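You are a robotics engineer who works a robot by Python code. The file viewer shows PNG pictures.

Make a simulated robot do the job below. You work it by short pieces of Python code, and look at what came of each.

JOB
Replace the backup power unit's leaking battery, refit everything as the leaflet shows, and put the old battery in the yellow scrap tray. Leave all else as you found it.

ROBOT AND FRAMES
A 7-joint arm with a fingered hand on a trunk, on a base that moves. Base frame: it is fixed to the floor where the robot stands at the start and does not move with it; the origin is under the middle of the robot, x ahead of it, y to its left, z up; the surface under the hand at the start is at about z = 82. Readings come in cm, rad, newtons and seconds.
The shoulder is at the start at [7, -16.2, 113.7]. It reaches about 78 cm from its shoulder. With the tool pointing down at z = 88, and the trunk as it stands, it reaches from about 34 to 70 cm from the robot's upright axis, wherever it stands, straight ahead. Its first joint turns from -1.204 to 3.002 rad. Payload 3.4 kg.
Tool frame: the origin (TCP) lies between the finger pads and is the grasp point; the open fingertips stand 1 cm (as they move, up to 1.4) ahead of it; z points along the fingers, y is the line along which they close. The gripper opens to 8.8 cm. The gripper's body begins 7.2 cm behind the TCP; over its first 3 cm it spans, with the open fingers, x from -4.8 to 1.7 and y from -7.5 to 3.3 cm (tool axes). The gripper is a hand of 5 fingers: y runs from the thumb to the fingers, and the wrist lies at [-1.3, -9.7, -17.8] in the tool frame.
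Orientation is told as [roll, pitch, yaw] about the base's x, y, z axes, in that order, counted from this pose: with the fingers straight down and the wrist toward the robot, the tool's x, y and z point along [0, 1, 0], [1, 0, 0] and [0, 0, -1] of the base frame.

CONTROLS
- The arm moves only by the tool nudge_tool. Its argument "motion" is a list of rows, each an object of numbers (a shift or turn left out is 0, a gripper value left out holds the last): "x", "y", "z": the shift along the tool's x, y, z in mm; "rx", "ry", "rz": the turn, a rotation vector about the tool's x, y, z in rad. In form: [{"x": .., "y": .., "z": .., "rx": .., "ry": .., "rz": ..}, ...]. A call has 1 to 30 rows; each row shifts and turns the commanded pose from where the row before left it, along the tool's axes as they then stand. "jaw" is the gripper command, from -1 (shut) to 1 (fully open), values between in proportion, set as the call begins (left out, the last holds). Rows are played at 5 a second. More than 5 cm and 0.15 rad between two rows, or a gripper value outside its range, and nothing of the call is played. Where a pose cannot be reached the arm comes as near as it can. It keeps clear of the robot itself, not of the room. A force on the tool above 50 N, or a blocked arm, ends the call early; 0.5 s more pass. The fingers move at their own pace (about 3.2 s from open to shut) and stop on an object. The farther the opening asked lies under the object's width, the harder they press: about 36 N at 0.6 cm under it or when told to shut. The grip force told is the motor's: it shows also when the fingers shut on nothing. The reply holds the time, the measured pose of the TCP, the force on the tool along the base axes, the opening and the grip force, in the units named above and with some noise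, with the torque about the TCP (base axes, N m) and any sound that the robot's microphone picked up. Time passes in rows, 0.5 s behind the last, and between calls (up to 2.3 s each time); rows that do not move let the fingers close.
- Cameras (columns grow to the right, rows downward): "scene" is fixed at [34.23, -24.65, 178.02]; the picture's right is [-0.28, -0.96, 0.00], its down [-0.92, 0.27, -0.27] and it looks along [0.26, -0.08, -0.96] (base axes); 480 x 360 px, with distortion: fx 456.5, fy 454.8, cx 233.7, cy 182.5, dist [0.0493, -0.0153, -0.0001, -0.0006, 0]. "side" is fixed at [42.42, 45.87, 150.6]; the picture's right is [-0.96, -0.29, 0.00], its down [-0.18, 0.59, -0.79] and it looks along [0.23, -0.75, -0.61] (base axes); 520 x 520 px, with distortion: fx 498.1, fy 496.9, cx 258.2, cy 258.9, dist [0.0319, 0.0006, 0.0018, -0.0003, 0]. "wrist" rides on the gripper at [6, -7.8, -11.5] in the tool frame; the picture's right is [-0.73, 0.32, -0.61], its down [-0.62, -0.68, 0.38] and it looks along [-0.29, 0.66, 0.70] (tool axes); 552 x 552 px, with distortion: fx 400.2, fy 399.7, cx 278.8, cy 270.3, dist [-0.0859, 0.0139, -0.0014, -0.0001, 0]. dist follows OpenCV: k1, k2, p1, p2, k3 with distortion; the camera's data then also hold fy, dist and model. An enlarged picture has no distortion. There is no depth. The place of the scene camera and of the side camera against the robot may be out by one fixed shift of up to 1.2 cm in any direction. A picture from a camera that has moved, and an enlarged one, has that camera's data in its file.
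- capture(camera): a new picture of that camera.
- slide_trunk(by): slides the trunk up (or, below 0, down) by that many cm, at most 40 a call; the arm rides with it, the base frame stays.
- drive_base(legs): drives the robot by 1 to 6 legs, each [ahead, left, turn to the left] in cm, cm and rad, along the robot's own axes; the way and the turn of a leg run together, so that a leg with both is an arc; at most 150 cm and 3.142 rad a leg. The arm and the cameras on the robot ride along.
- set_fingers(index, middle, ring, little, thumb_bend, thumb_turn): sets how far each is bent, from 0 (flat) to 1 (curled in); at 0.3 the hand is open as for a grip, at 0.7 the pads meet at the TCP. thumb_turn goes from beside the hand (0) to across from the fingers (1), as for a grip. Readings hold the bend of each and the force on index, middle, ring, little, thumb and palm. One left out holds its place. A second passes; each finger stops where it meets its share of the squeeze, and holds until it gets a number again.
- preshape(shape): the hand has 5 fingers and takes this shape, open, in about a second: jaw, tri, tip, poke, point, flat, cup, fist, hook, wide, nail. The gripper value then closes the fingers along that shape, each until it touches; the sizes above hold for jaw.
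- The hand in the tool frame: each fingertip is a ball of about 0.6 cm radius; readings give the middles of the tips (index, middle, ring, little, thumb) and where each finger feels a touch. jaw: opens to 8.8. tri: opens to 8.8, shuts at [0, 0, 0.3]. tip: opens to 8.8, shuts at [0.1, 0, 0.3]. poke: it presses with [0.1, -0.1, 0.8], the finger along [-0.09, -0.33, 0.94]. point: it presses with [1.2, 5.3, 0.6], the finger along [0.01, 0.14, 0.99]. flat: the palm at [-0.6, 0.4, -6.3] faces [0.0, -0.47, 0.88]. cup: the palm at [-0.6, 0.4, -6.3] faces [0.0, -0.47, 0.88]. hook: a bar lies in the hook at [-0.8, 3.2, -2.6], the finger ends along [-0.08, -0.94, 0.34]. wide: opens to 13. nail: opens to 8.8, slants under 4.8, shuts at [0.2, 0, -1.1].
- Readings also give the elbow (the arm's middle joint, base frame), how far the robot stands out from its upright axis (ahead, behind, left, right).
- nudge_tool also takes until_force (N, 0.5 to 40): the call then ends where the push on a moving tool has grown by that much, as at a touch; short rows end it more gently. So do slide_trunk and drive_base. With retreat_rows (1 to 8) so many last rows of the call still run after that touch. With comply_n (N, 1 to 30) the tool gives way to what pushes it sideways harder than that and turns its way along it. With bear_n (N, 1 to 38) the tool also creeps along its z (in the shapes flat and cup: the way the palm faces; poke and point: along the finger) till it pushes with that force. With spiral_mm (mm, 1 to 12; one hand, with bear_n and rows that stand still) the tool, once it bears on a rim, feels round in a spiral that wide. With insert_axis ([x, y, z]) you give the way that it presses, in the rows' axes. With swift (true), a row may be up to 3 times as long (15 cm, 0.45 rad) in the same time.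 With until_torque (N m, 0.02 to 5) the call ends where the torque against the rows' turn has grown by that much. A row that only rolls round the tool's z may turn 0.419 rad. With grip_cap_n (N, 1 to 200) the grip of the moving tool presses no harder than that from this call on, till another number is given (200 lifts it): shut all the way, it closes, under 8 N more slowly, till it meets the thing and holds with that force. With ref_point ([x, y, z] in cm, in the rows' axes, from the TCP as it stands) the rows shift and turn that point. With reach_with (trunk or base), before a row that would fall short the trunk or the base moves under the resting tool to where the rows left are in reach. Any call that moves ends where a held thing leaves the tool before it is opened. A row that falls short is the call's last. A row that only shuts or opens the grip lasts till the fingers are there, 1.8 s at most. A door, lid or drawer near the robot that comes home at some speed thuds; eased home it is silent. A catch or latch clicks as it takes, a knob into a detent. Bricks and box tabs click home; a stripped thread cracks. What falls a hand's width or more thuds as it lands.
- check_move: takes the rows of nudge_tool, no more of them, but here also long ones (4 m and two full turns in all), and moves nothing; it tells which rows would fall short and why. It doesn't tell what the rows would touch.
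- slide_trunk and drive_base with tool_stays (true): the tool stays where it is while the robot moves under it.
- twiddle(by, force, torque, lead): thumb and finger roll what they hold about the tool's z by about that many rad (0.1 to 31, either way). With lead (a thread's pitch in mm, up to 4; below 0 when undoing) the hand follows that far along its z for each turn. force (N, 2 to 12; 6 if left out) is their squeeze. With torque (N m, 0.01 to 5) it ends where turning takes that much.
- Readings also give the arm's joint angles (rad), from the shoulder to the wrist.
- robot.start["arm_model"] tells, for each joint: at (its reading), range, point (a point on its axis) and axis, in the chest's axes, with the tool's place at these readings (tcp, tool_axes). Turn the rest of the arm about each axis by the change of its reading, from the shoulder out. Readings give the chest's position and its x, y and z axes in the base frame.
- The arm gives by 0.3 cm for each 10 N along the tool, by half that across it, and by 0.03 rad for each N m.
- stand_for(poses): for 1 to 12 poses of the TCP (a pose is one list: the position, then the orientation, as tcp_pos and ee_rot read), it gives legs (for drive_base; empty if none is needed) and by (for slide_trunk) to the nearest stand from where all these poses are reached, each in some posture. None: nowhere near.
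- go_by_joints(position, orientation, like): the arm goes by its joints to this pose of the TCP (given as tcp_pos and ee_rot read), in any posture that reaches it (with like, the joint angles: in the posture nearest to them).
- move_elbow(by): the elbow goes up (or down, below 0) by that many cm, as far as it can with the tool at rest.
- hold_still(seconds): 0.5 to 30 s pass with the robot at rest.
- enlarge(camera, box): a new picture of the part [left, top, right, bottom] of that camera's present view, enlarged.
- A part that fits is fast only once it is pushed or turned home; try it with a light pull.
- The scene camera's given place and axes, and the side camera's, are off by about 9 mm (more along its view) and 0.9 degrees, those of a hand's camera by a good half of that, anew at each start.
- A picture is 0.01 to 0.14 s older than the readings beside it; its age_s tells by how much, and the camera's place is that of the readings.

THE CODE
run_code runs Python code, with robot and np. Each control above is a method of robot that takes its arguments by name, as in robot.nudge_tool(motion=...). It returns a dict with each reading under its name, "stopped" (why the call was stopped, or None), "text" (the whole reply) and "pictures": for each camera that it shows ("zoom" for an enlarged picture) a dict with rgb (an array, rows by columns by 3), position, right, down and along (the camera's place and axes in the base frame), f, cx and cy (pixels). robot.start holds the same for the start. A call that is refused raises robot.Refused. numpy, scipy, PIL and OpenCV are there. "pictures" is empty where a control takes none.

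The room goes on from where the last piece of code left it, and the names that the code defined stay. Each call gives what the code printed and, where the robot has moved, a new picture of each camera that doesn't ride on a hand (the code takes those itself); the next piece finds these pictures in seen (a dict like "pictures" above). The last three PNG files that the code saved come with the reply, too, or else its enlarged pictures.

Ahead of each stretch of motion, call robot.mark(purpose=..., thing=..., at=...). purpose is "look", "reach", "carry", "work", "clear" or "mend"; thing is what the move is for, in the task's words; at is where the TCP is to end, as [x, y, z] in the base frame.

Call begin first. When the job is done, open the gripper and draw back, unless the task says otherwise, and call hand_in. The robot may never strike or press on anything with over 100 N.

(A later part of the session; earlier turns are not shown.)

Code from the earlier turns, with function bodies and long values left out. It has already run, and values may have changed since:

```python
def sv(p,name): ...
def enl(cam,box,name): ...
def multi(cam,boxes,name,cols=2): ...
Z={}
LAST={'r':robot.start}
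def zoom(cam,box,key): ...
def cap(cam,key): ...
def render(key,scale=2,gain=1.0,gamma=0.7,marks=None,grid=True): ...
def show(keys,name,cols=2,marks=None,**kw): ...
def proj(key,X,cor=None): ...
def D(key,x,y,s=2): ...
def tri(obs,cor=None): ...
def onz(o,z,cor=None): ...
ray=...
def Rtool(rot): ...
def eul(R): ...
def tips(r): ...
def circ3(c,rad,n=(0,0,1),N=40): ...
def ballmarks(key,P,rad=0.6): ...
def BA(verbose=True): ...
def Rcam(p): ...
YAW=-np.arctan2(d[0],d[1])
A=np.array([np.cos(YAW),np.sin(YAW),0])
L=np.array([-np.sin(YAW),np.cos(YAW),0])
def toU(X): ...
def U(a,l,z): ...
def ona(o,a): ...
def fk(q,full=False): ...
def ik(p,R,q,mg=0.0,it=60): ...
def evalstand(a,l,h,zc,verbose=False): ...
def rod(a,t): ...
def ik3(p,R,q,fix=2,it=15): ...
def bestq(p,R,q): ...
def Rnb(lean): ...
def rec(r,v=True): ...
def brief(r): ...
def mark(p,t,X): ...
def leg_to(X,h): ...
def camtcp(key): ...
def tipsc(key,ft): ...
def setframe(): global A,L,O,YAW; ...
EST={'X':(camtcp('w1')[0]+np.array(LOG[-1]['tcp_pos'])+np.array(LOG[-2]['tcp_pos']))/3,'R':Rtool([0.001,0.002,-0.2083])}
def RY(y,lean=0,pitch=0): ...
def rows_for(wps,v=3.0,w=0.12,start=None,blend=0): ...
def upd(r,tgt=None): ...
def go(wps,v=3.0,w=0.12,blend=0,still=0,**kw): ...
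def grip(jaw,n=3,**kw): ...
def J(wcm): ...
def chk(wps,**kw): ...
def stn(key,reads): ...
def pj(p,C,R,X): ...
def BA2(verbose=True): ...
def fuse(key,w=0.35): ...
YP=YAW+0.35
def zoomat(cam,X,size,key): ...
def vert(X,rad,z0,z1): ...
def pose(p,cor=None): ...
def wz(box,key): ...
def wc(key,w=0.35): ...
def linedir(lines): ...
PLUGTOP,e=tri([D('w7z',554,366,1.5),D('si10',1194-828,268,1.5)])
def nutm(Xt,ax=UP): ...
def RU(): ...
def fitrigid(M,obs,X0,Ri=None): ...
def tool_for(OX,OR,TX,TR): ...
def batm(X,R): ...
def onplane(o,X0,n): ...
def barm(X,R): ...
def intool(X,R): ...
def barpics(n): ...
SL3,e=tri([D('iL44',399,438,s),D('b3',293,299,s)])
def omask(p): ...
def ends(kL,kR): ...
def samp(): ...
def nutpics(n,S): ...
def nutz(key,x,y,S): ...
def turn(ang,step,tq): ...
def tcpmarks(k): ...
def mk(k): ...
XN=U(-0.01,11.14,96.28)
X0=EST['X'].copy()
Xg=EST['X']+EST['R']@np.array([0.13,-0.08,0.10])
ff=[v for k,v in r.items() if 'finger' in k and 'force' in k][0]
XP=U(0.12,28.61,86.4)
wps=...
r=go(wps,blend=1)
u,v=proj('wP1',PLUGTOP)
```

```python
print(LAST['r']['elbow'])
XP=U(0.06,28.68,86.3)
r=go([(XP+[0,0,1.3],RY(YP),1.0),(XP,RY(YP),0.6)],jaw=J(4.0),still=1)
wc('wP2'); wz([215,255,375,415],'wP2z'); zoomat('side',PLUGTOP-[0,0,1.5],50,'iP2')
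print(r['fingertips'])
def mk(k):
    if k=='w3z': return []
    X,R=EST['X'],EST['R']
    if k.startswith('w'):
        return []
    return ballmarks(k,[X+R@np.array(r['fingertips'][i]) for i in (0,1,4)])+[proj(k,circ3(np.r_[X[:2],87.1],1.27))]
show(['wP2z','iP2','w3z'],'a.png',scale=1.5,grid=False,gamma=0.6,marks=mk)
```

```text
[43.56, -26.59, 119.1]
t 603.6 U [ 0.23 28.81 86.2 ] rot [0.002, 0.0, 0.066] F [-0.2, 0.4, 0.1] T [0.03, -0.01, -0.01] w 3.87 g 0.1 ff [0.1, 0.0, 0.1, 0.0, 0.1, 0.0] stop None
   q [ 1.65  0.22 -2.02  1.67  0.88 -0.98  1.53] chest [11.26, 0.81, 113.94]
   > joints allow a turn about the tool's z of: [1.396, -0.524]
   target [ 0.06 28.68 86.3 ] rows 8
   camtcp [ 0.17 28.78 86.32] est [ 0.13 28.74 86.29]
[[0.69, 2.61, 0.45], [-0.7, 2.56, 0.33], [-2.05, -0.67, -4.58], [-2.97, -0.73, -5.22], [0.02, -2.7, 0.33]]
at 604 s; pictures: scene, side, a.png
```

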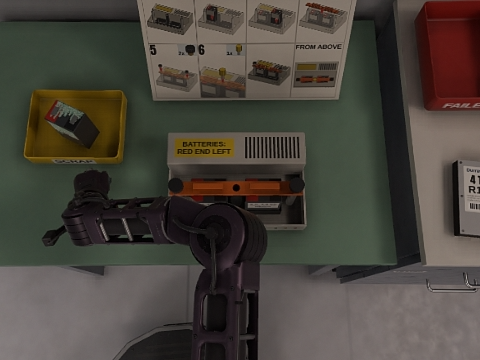

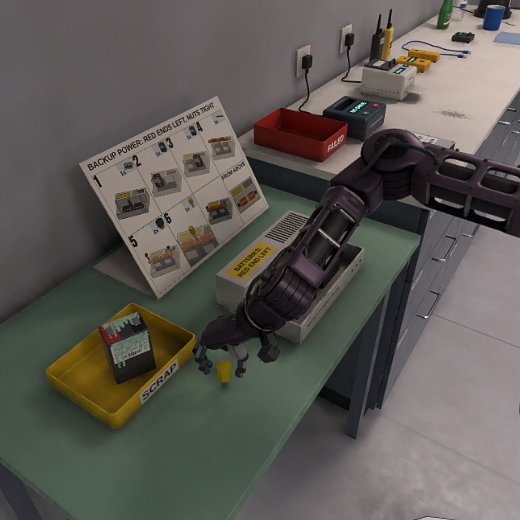

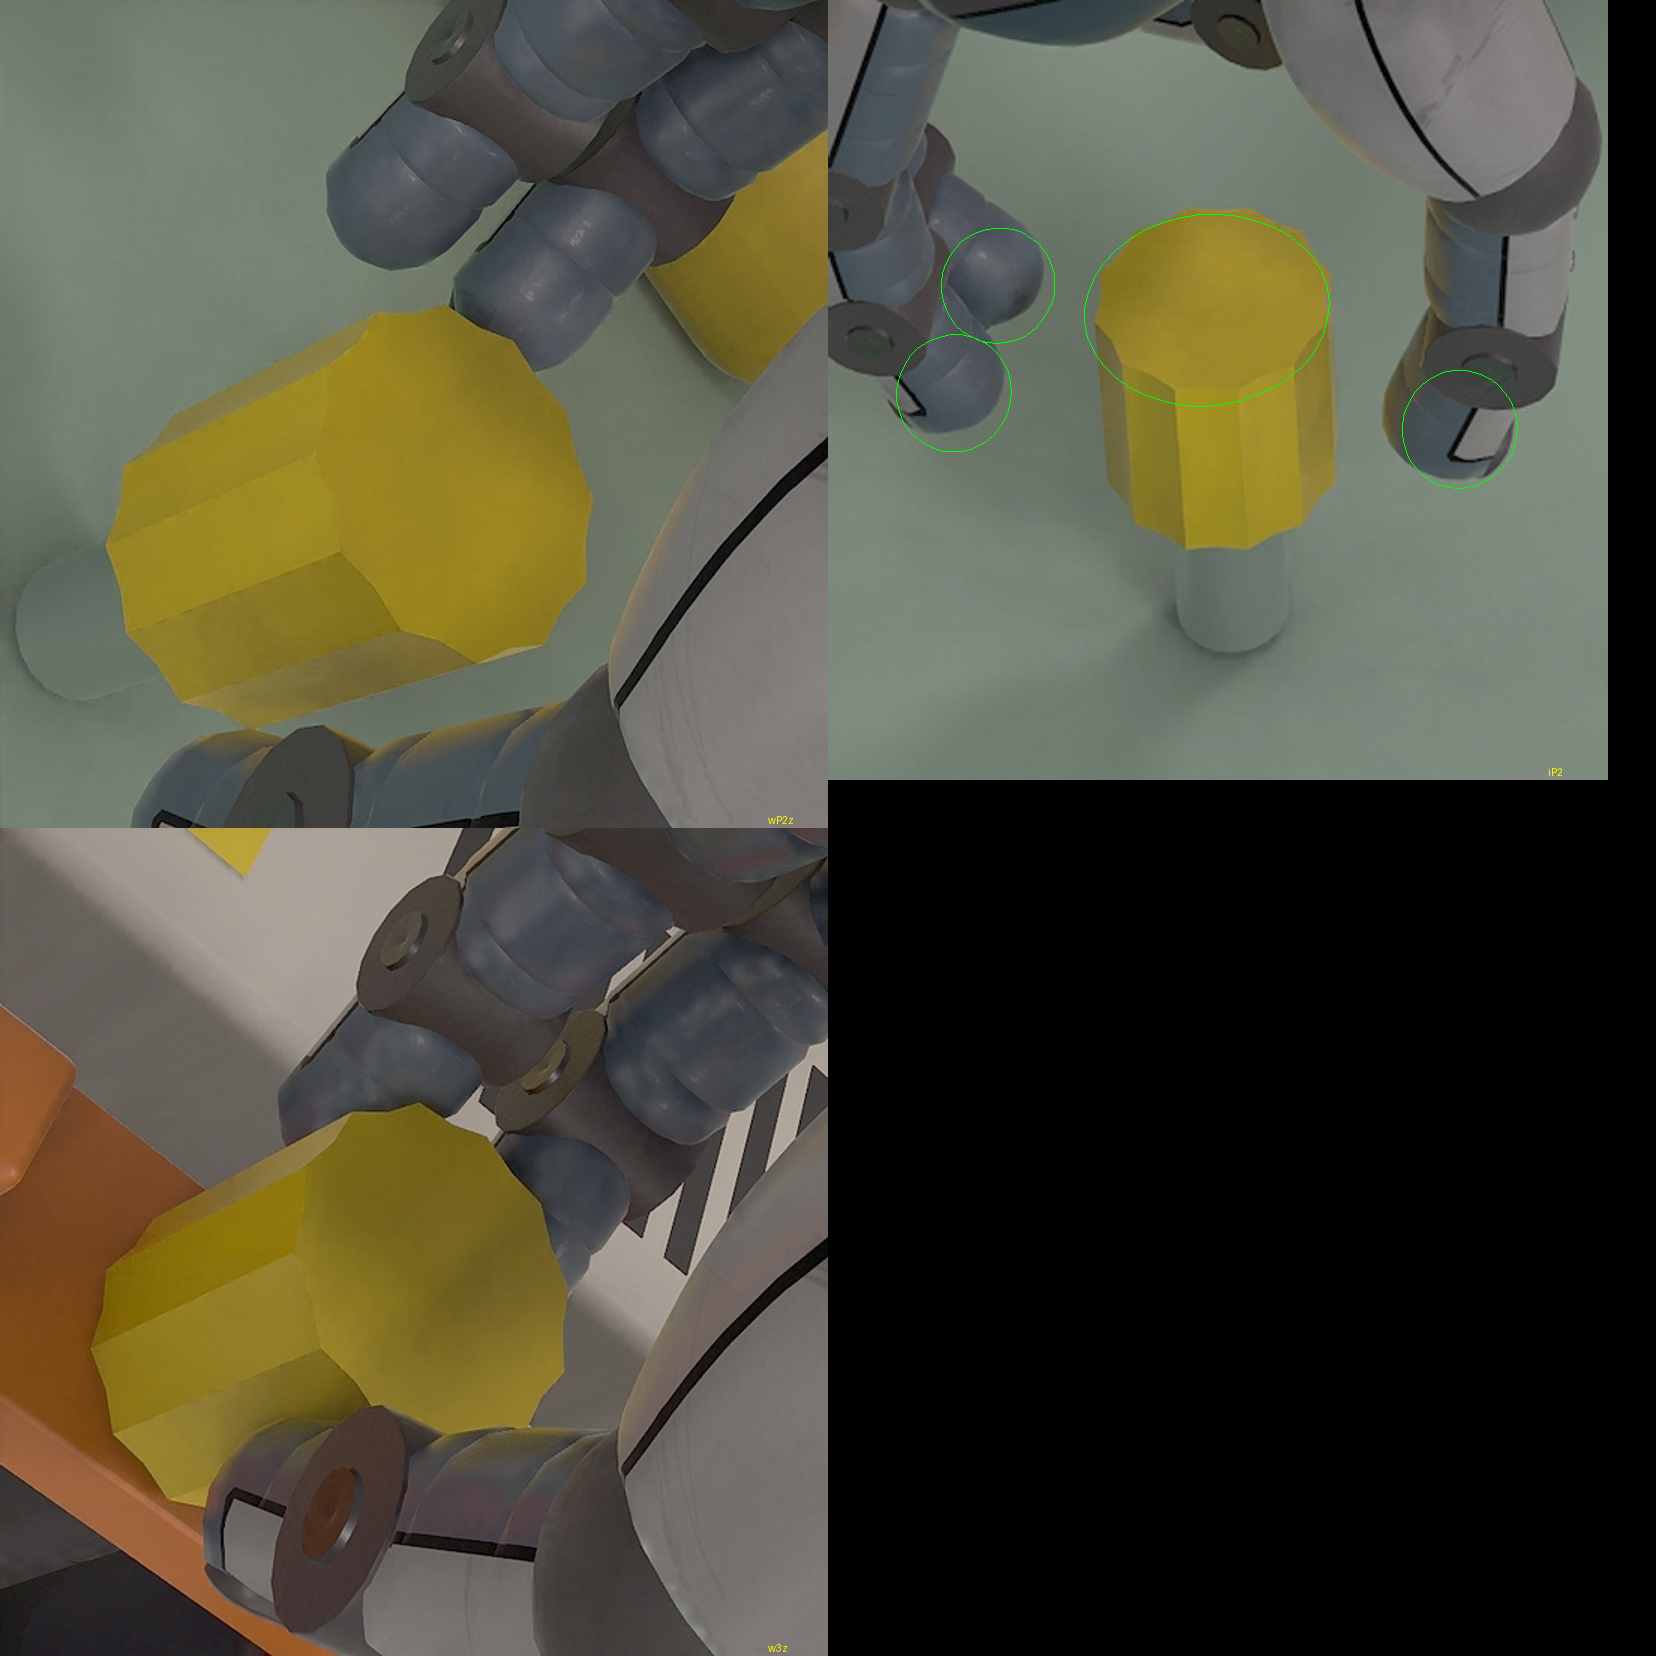

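```python
def intool(zkey,fullkey,x,y,zt):
    # ray of an enlarged wrist picture in tool axes (camera rides rigidly)
    C,d=ray(*D(zkey,x,y,1.5)); Xc,Rc=camtcp(fullkey); Cf,_=pose(Z[fullkey])
    Ct=Rc.T@(Cf-Xc); dt=Rc.T@d
    return Ct+dt*(zt-Ct[2])/dt[2]
for zt in (-0.7,-0.81,-0.9): print('plug',intool('wP2z','wP2',454,484,zt))
print('pin foot',intool('wP2z','wP2',82,626,4.29))
print('nut R6',intool('wzR6','wR6',533,424,-0.48))
print('nut L7',intool('wzL7','wL7',511,443,-0.33))
print('nut L4 (pinched)',intool('wzL4','wL4',523,425,-0.38))
Pt,e=tri([D('wP2z',454,484,1.5),D('iP2',1214-828,298,1.5)]); print(toU(Pt),e,EST['R'].T@(Pt-EST['X']))
```

```text
plug [-0.037 -0.093 -0.7  ]
plug [ 0.03  -0.174 -0.81 ]
plug [ 0.084 -0.24  -0.9  ]
pin foot [ 0.03  -0.117  4.29 ]
nut R6 [ 0.148  0.124 -0.48 ]
nut L7 [ 0.175 -0.17  -0.33 ]
nut L4 (pinched) [ 0.131  0.051 -0.38 ]
[ 0.156 28.577 86.972] [0.082 0.082] [-0.159 -0.033 -0.684]
at 604 s; pictures: none, as the robot has not moved
```

```python
Xg=EST['X']+EST['R']@np.array([-0.02,-0.16,0.0])
r=go([(Xg,None)],still=8,jaw=-1,grip_cap_n=7.5)
print(r['fingertips'])
wc('wP3'); wz([215,255,375,415],'wP3z'); zoomat('side',PLUGTOP-[0,0,1.5],50,'iP3')
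show(['wP3z','iP3'],'a.png',scale=1.5,grid=False,gamma=0.6)
```

```text
t 605.9 U [ 0.03 28.72 86.2 ] rot [0.002, 0.0, 0.066] F [-0.2, 1.1, -0.5] T [-0.01, -0.02, -0.01] w 1.73 g 6.5 ff [4.5, 2.5, 0.0, 0.0, 6.7, 0.1] stop None
   q [ 1.65  0.22 -2.02  1.68  0.88 -0.98  1.54] chest [11.26, 0.81, 113.94]
   > mean force: [0.2, -0.23, 0.02]
   > touch: [[0.57, 1.13, 0.4], [-0.46, 1.08, 0.25], -, -, [0.13, -1.13, 0.26]]
   > joints allow a turn about the tool's z of: [1.396, -0.698]
   target [-0.01 28.67 86.29] rows 9
[[0.82, 1.51, 0.39], [-0.64, 1.33, 0.3], [-2.14, -0.61, -5.39], [-2.98, -0.58, -5.84], [0.0, -1.71, 0.24]]
   camtcp [ 0.25 28.69 86.34] est [ 0.09 28.68 86.29]
at 606 s; pictures: scene, side, a.png
```

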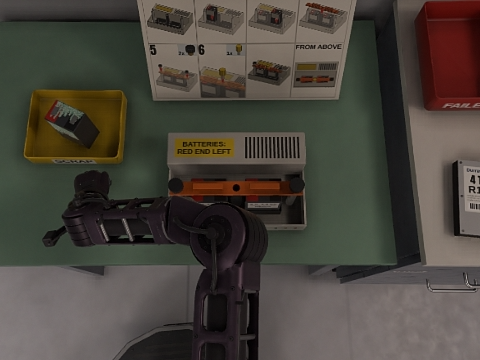

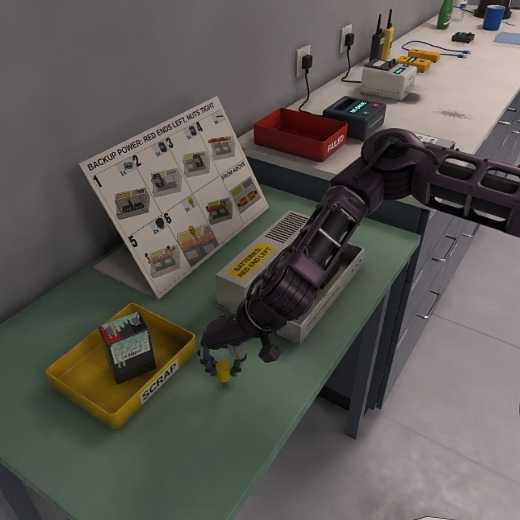

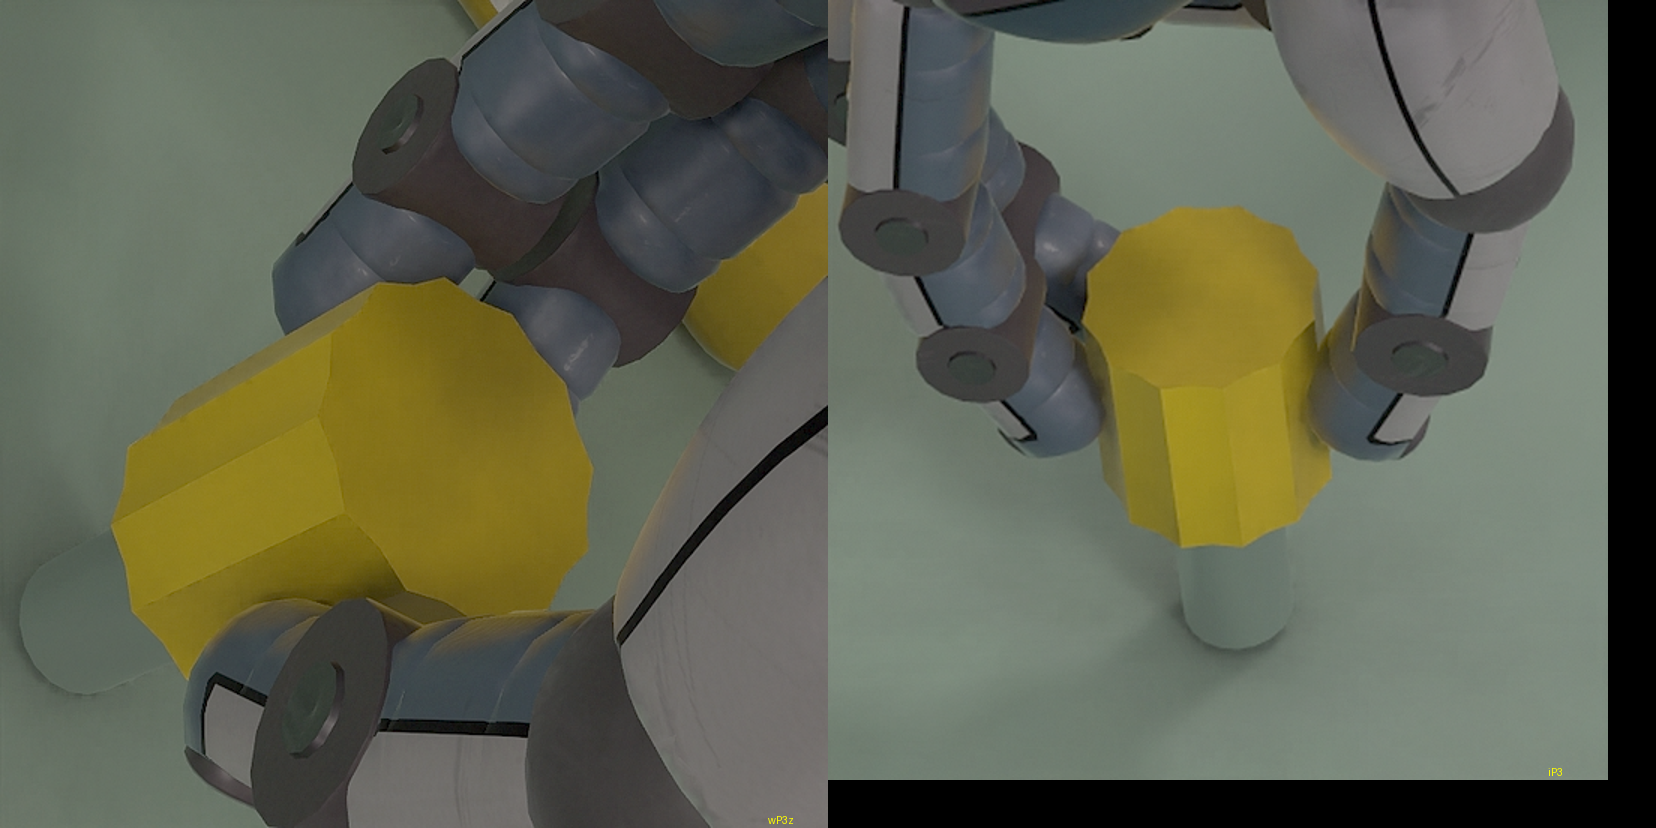

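```python
RH=RY(YAW); HOLE=U(0.05,0.0,94.1)
Xt=np.r_[HOLE[:2],99.15]-RH@np.array([0.0,-0.1,0])
mark('carry','yellow plug',Xt-[0,0,3])
X0=EST['X'].copy()
wps=[(X0+[0,0,2],None,1.0),(U(0.1,25,97),RY(YP-0.05),3.0),(U(0.1,17,103),RY(-0.08),3.0),(U(0.1,2.5,103),RY(YAW+0.02),3.0),(Xt+[0,0,1.8],RH,1.6),(Xt,RH,0.7)]
chk(wps)
r=go(wps,blend=1,still=1)
print(r['fingertips'])
def plugpics(n):
    wc('w'+n); wz([180,255,370,445],'wz'+n); zoomat('side',HOLE+[0,0,2.8],50,'iz'+n); zoomat('scene',HOLE+[0,0,2],40,'sz'+n)
    show(['wz'+n,'iz'+n,'sz'+n],'a.png',scale=1.5,grid=False,gamma=0.6)
plugpics('P4')
```

```text
every row is in reach
fingertips at the last pose, as now bent (base frame): [[58.0, -30.6, 98.8], [57.5, -32.0, 98.9], [55.1, -32.8, 104.5], [54.9, -33.6, 105.0], [54.7, -30.5, 98.9]]
t 610.7 U [-0.06 -0.01 99.34] rot [0.0, 0.002, -0.28] F [0.4, 0.5, -0.1] T [0.01, -0.03, 0.0] w 1.61 g 7.5 ff [5.8, 3.0, 0.0, 0.1, 8.1, 0.0] stop None
   q [ 2.04  1.06 -2.03  2.06  1.14 -1.13  1.2 ] chest [11.15, 0.75, 113.81]
   > touch: [[0.59, 1.1, 0.37], [-0.52, 1.1, 0.28], -, -, [0.11, -1.27, 0.28]]
   > joints allow a turn about the tool's z of: [1.396, -1.92]
   target [ 0.15 -0.   99.15] rows 22
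[[0.81, 1.42, 0.34], [-0.64, 1.33, 0.3], [-2.06, -0.29, -5.48], [-3.11, -0.41, -5.87], [0.0, -1.71, 0.24]]
   camtcp [-0.11 -0.11 99.33] est [ 0.02 -0.04 99.25]
at 611 s; pictures: scene, side, a.png
```

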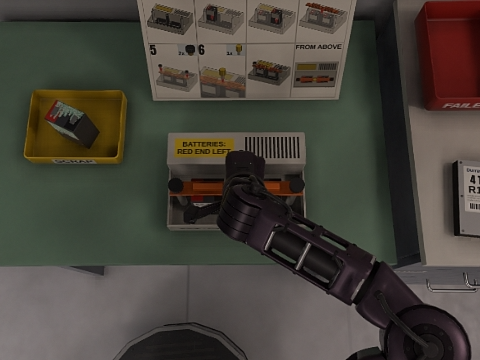

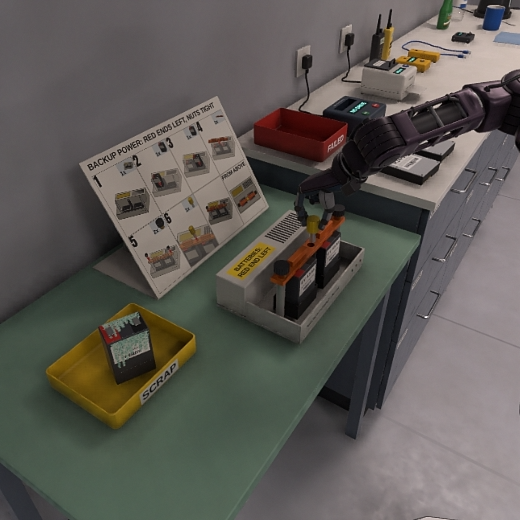

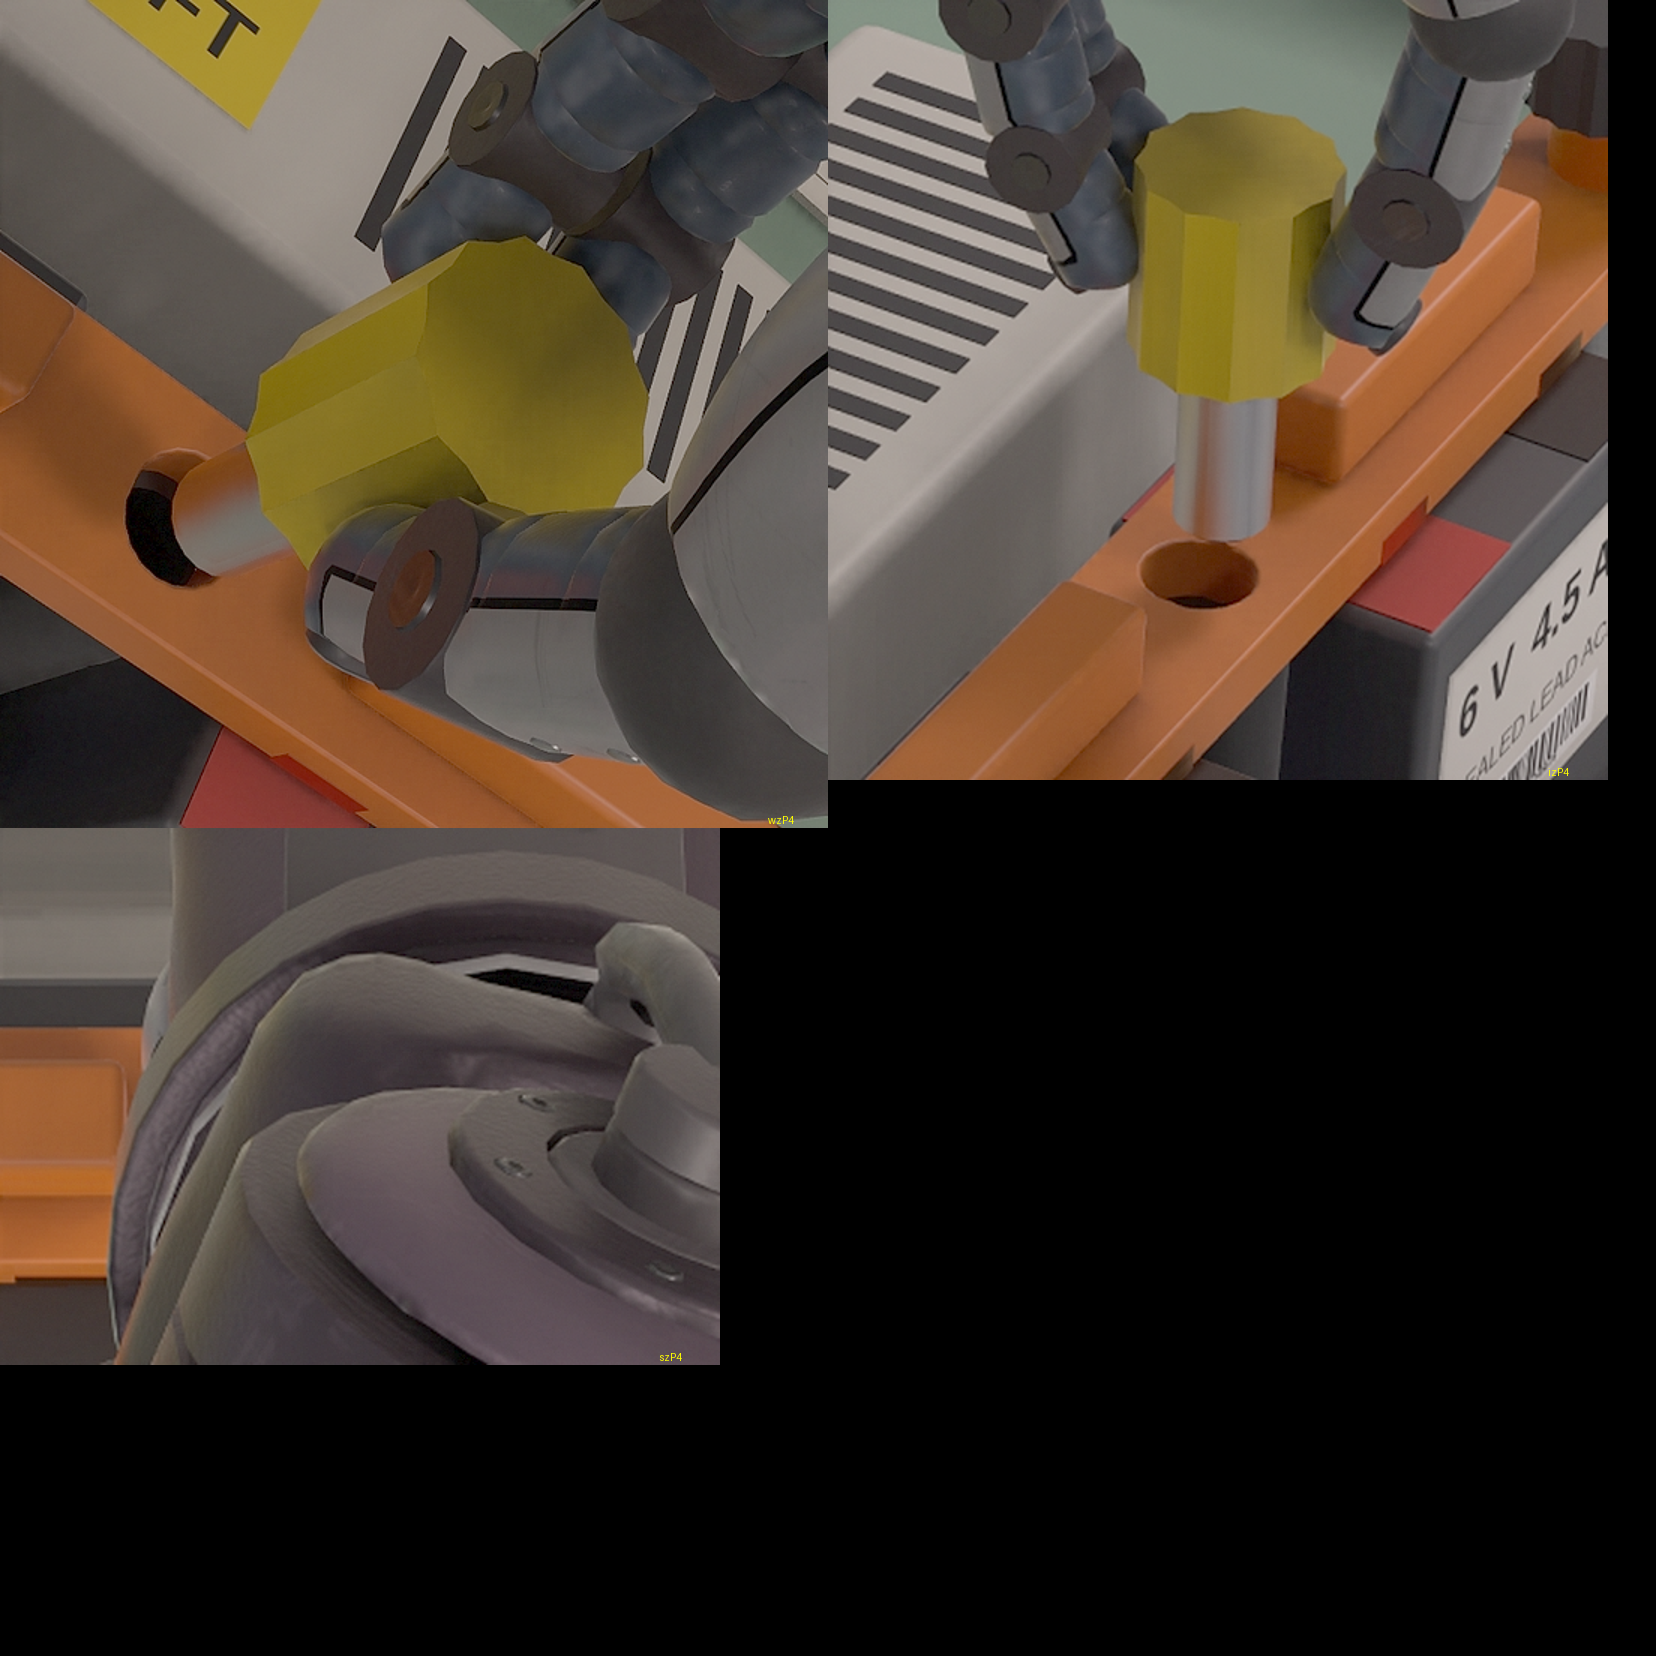

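```python
H,e=tri([D('wzP4',182,518,1.5),D('izP4',371,573,1.5)]); print('hole',toU(H),e)
Pp,e=tri([D('wzP4',222,515,1.5),D('izP4',394,514,1.5)]); print('pin',toU(Pp),e)
Pt,e=tri([D('wzP4',532,386,1.5),D('izP4',412,165.5,1.5)]); print('top',toU(Pt),e)
ax=(Pt-Pp)/np.linalg.norm(Pt-Pp); print('axis',ax@A,ax@L,np.linalg.norm(Pt-Pp))
def mk(k):
    return [proj(k,circ3(H,0.72)),proj(k,circ3(Pp,0.6,ax)),proj(k,circ3(Pt,1.27,ax)),proj(k,circ3(Pt-2.6*ax,1.27,ax))]
show(['wzP4','izP4'],'a.png',scale=1.5,grid=False,gamma=0.6,marks=mk)
```

```text
hole [ 0.094  0.057 94.109] [0.018 0.018]
pin [-0.133  0.06  95.112] [0.037 0.037]
top [ -0.048   0.081 100.129] [0.029 0.029]
axis 0.016963578682259763 0.00413765673651578 5.017270015772394
at 611 s; pictures: a.png
```

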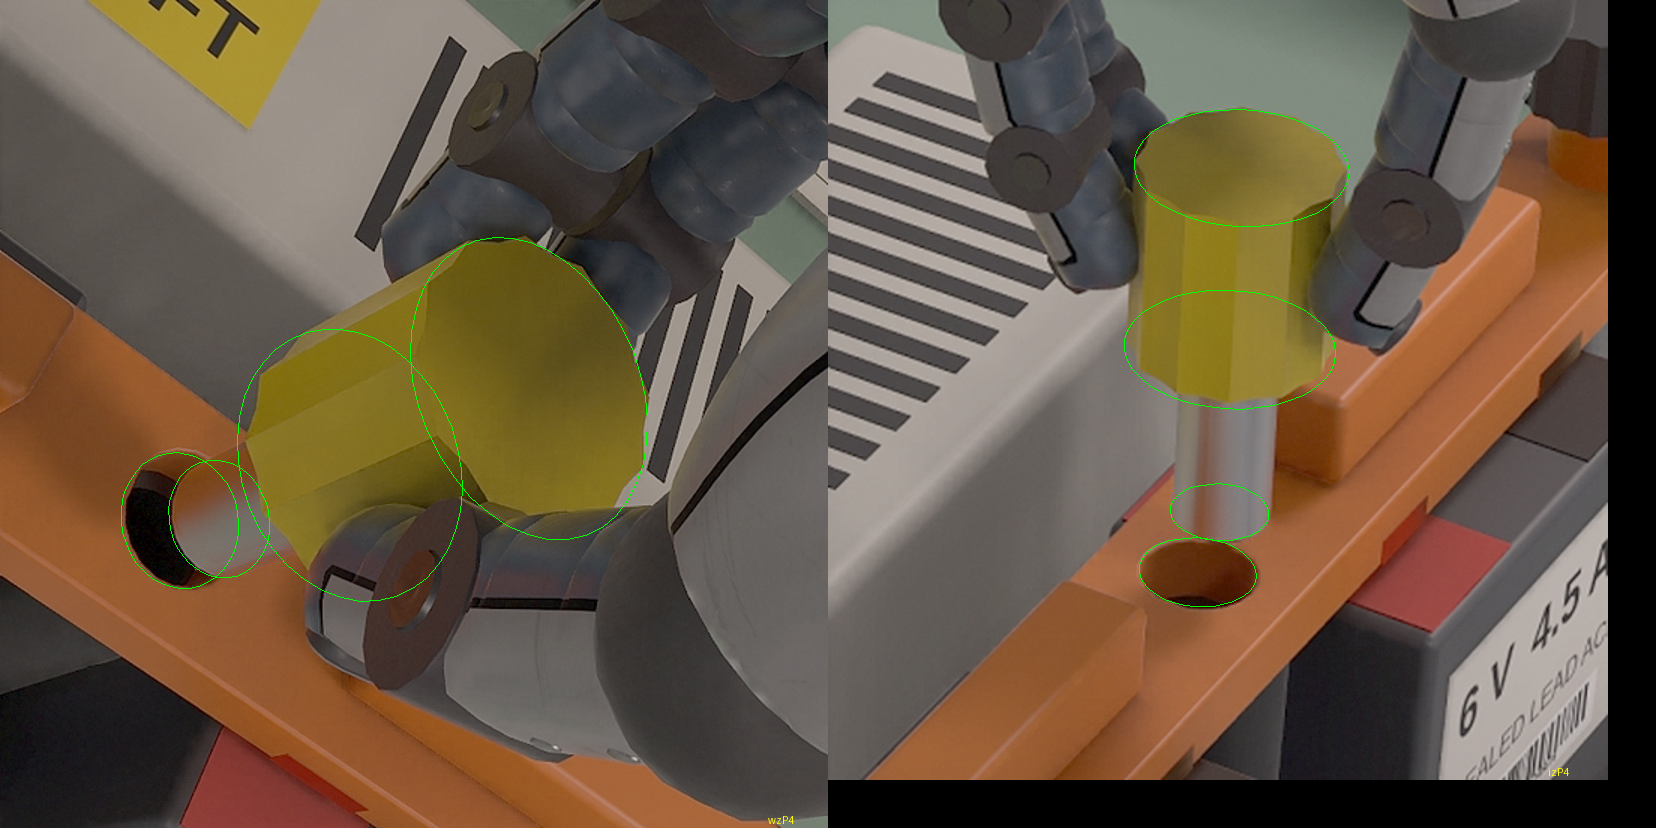

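```python
Rc=rod(np.cross(ax,[0,0,1])/np.linalg.norm(np.cross(ax,[0,0,1])),np.arccos(ax[2]))
Rn=Rc@EST['R']; Pn=Pp+0.20*A-0.01*L
Xn=Pn+Rc@(EST['X']-Pp)
mark('carry','yellow plug',Xn-[0,0,3.25])
r=go([(Xn-[0,0,0.6],Rn,0.25),(Xn-[0,0,3.3],Rn,0.15)],until_force=4)
print(r['fingertips'])
plugpics('P5')
```

```text
t 614.1 U [ 0.15  0.09 97.44] rot [0.001, -0.015, -0.279] F [1.0, -0.1, 2.4] T [0.0, -0.04, -0.04] w 1.62 g 7.0 ff [6.0, 3.4, 0.0, 0.1, 8.3, 0.0] stop stopped in row 14: the force on the tool changed by as much as was asked; the commanded pose now lies on the row's line, as far along as the tool got
   q [ 2.01  1.05 -2.08  2.07  1.06 -1.08  1.25] chest [11.13, 0.75, 113.85]
   > touch: [[0.65, 1.08, 0.32], [-0.55, 1.24, 0.31], -, -, [0.09, -1.28, 0.26]]
   > joints allow a turn about the tool's z of: [1.396, -1.92]
   > stopped in row 14: the force on the tool changed by as much as was asked; the commanded pose now lies on the row's line, as far along as the tool got
   target [ 0.15 -0.07 95.95] rows 21
[[0.81, 1.42, 0.34], [-0.64, 1.33, 0.3], [-2.06, -0.29, -5.48], [-3.11, -0.41, -5.87], [0.0, -1.71, 0.24]]
   camtcp [ 0.06  0.09 97.42] est [ 0.12  0.09 97.43]
at 614 s; pictures: scene, side, a.png
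```

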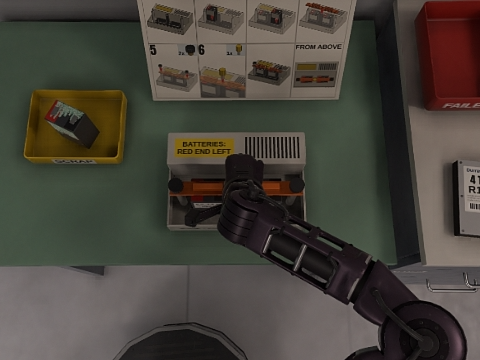

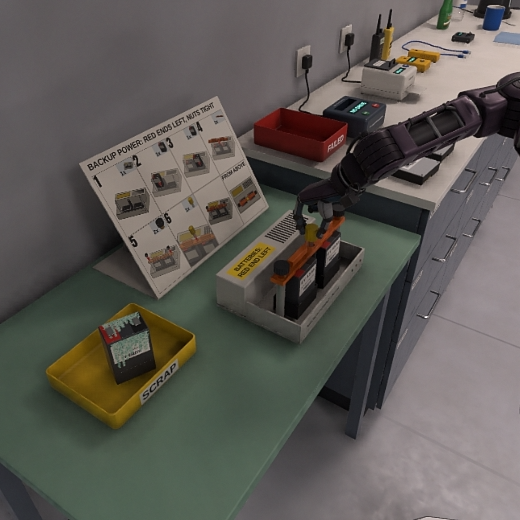

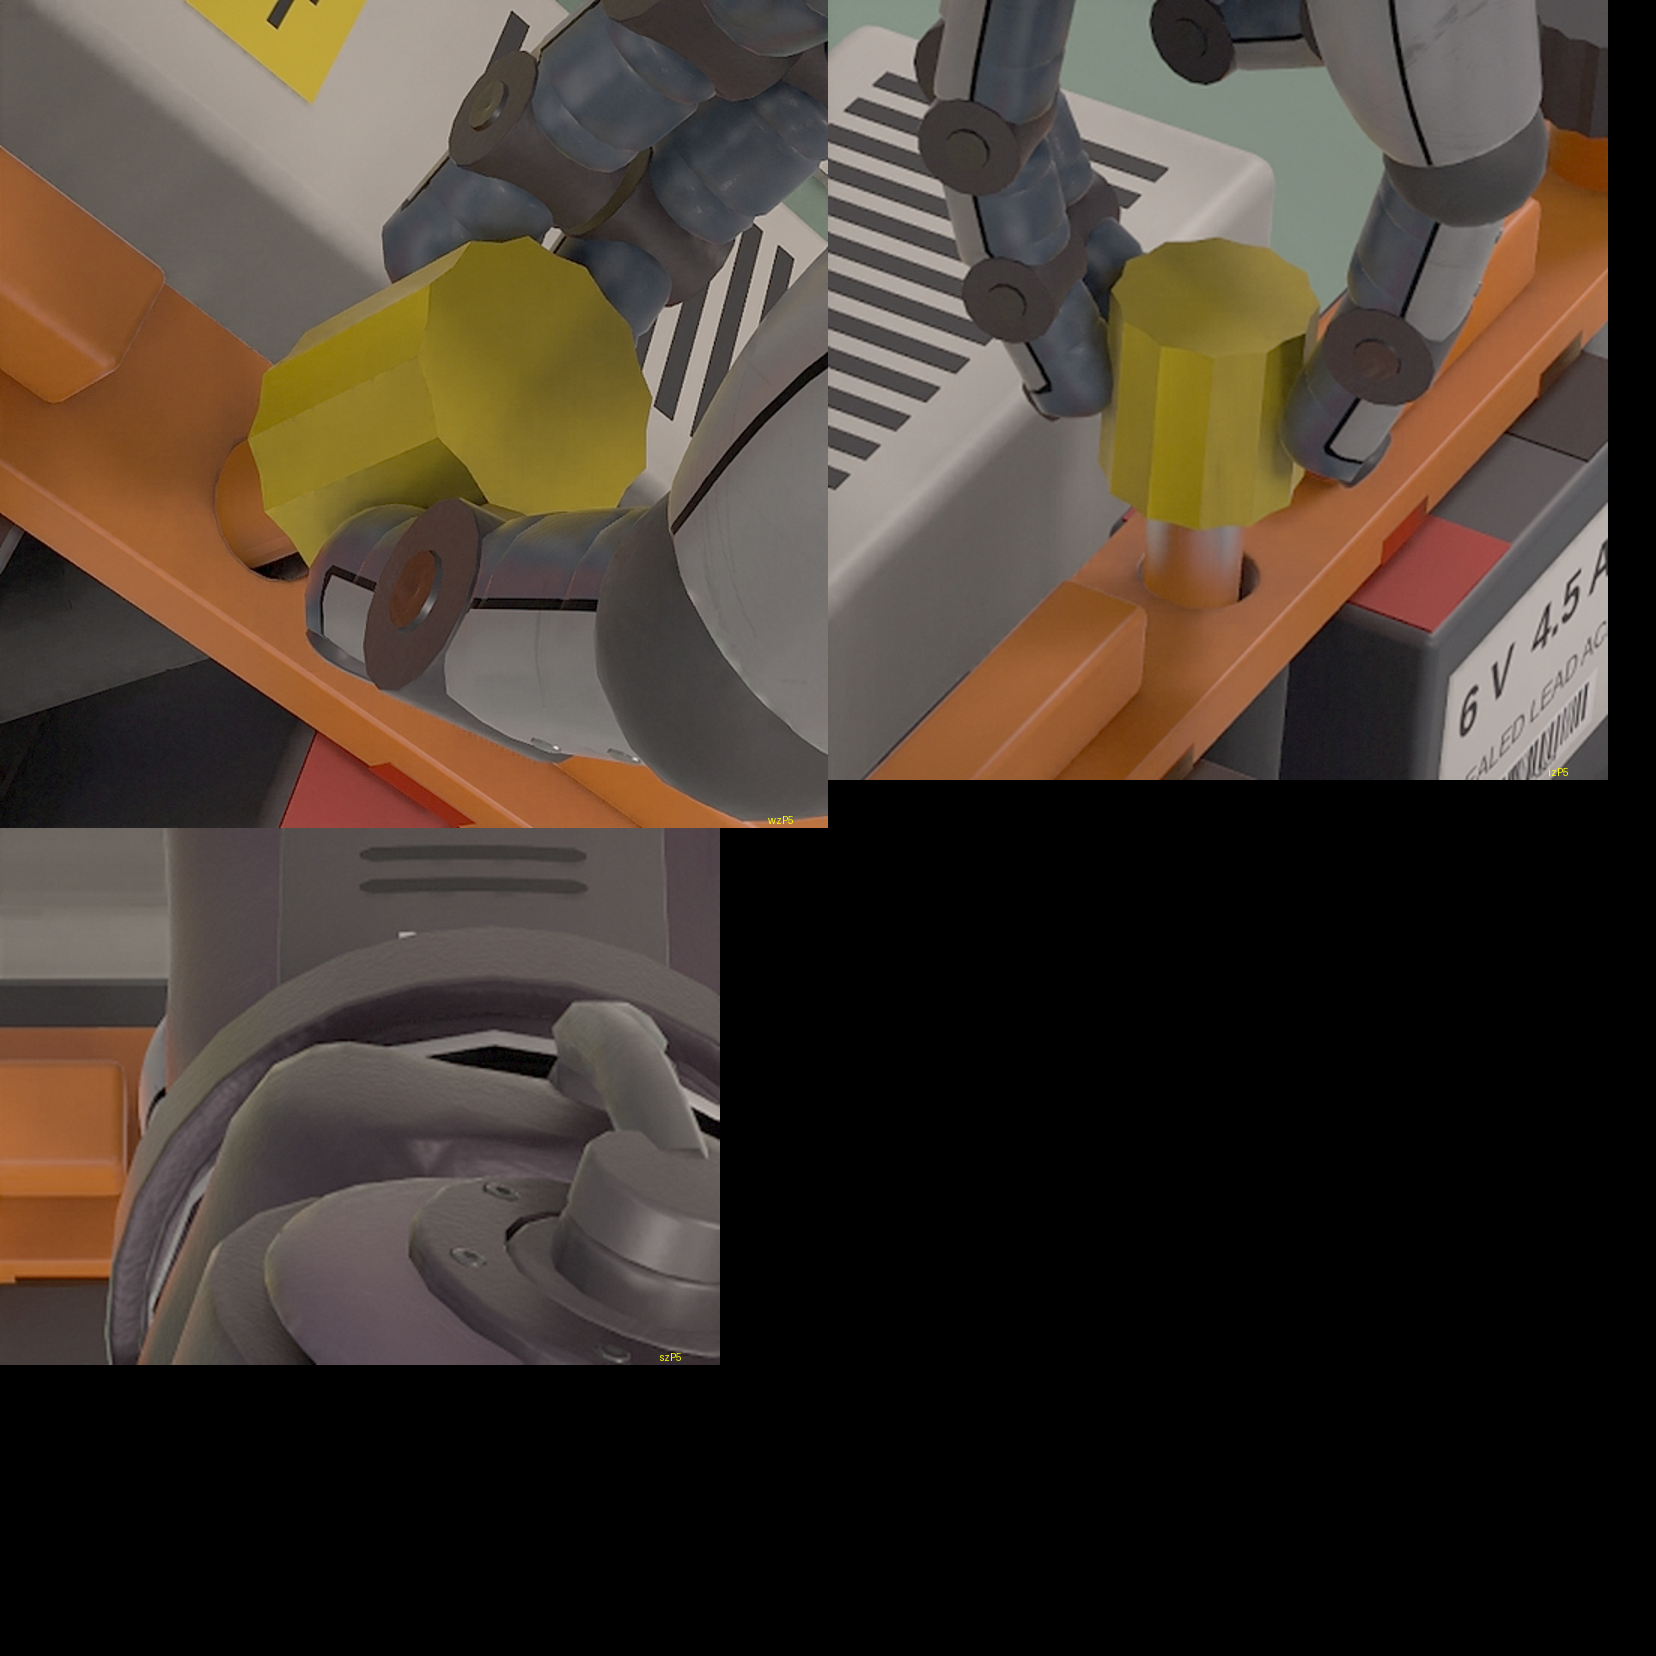

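```python
print('socket rim',toU(onz(D('sH1',367,229,1.5),93.28)),' pin at bar top',toU(onz(D('izP5',1192-828,579,1.5),94.11)),toU(onz(D('izP5',371,573,1.5),94.11)))
X0=EST['X'].copy(); Xn=X0-0.19*A-0.08*L
r=go([(Xn+[0,0,0.06],None,0.11),(Xn-[0,0,1.45],None,0.12)],until_force=4.5)
print(r['fingertips'])
plugpics('P6')
```

```text
socket rim [ 0.579  0.    93.28 ]  pin at bar top [ 0.085  0.223 94.11 ] [ 0.073  0.065 94.11 ]
t 617.4 U [-0.05 -0.04 96.  ] rot [0.001, -0.016, -0.279] F [-0.2, -0.8, 3.4] T [-0.02, -0.01, 0.02] w 1.62 g 7.3 ff [6.0, 3.9, 0.0, 0.0, 7.9, 0.1] stop None
   q [ 1.97  1.06 -2.08  2.08  1.01 -1.07  1.28] chest [11.14, 0.75, 113.85]
   > touch: [[0.57, 1.13, 0.19], [-0.51, 1.14, 0.29], -, -, [0.23, -1.27, 0.32]]
   > joints allow a turn about the tool's z of: [1.571, -2.094]
   target [-0.07  0.01 95.98] rows 15
[[0.81, 1.42, 0.34], [-0.64, 1.33, 0.3], [-2.06, -0.29, -5.48], [-3.11, -0.41, -5.87], [0.0, -1.71, 0.24]]
   camtcp [-0.01 -0.06 96.04] est [-0.04 -0.03 96.01]
at 617 s; pictures: scene, side, a.png
```

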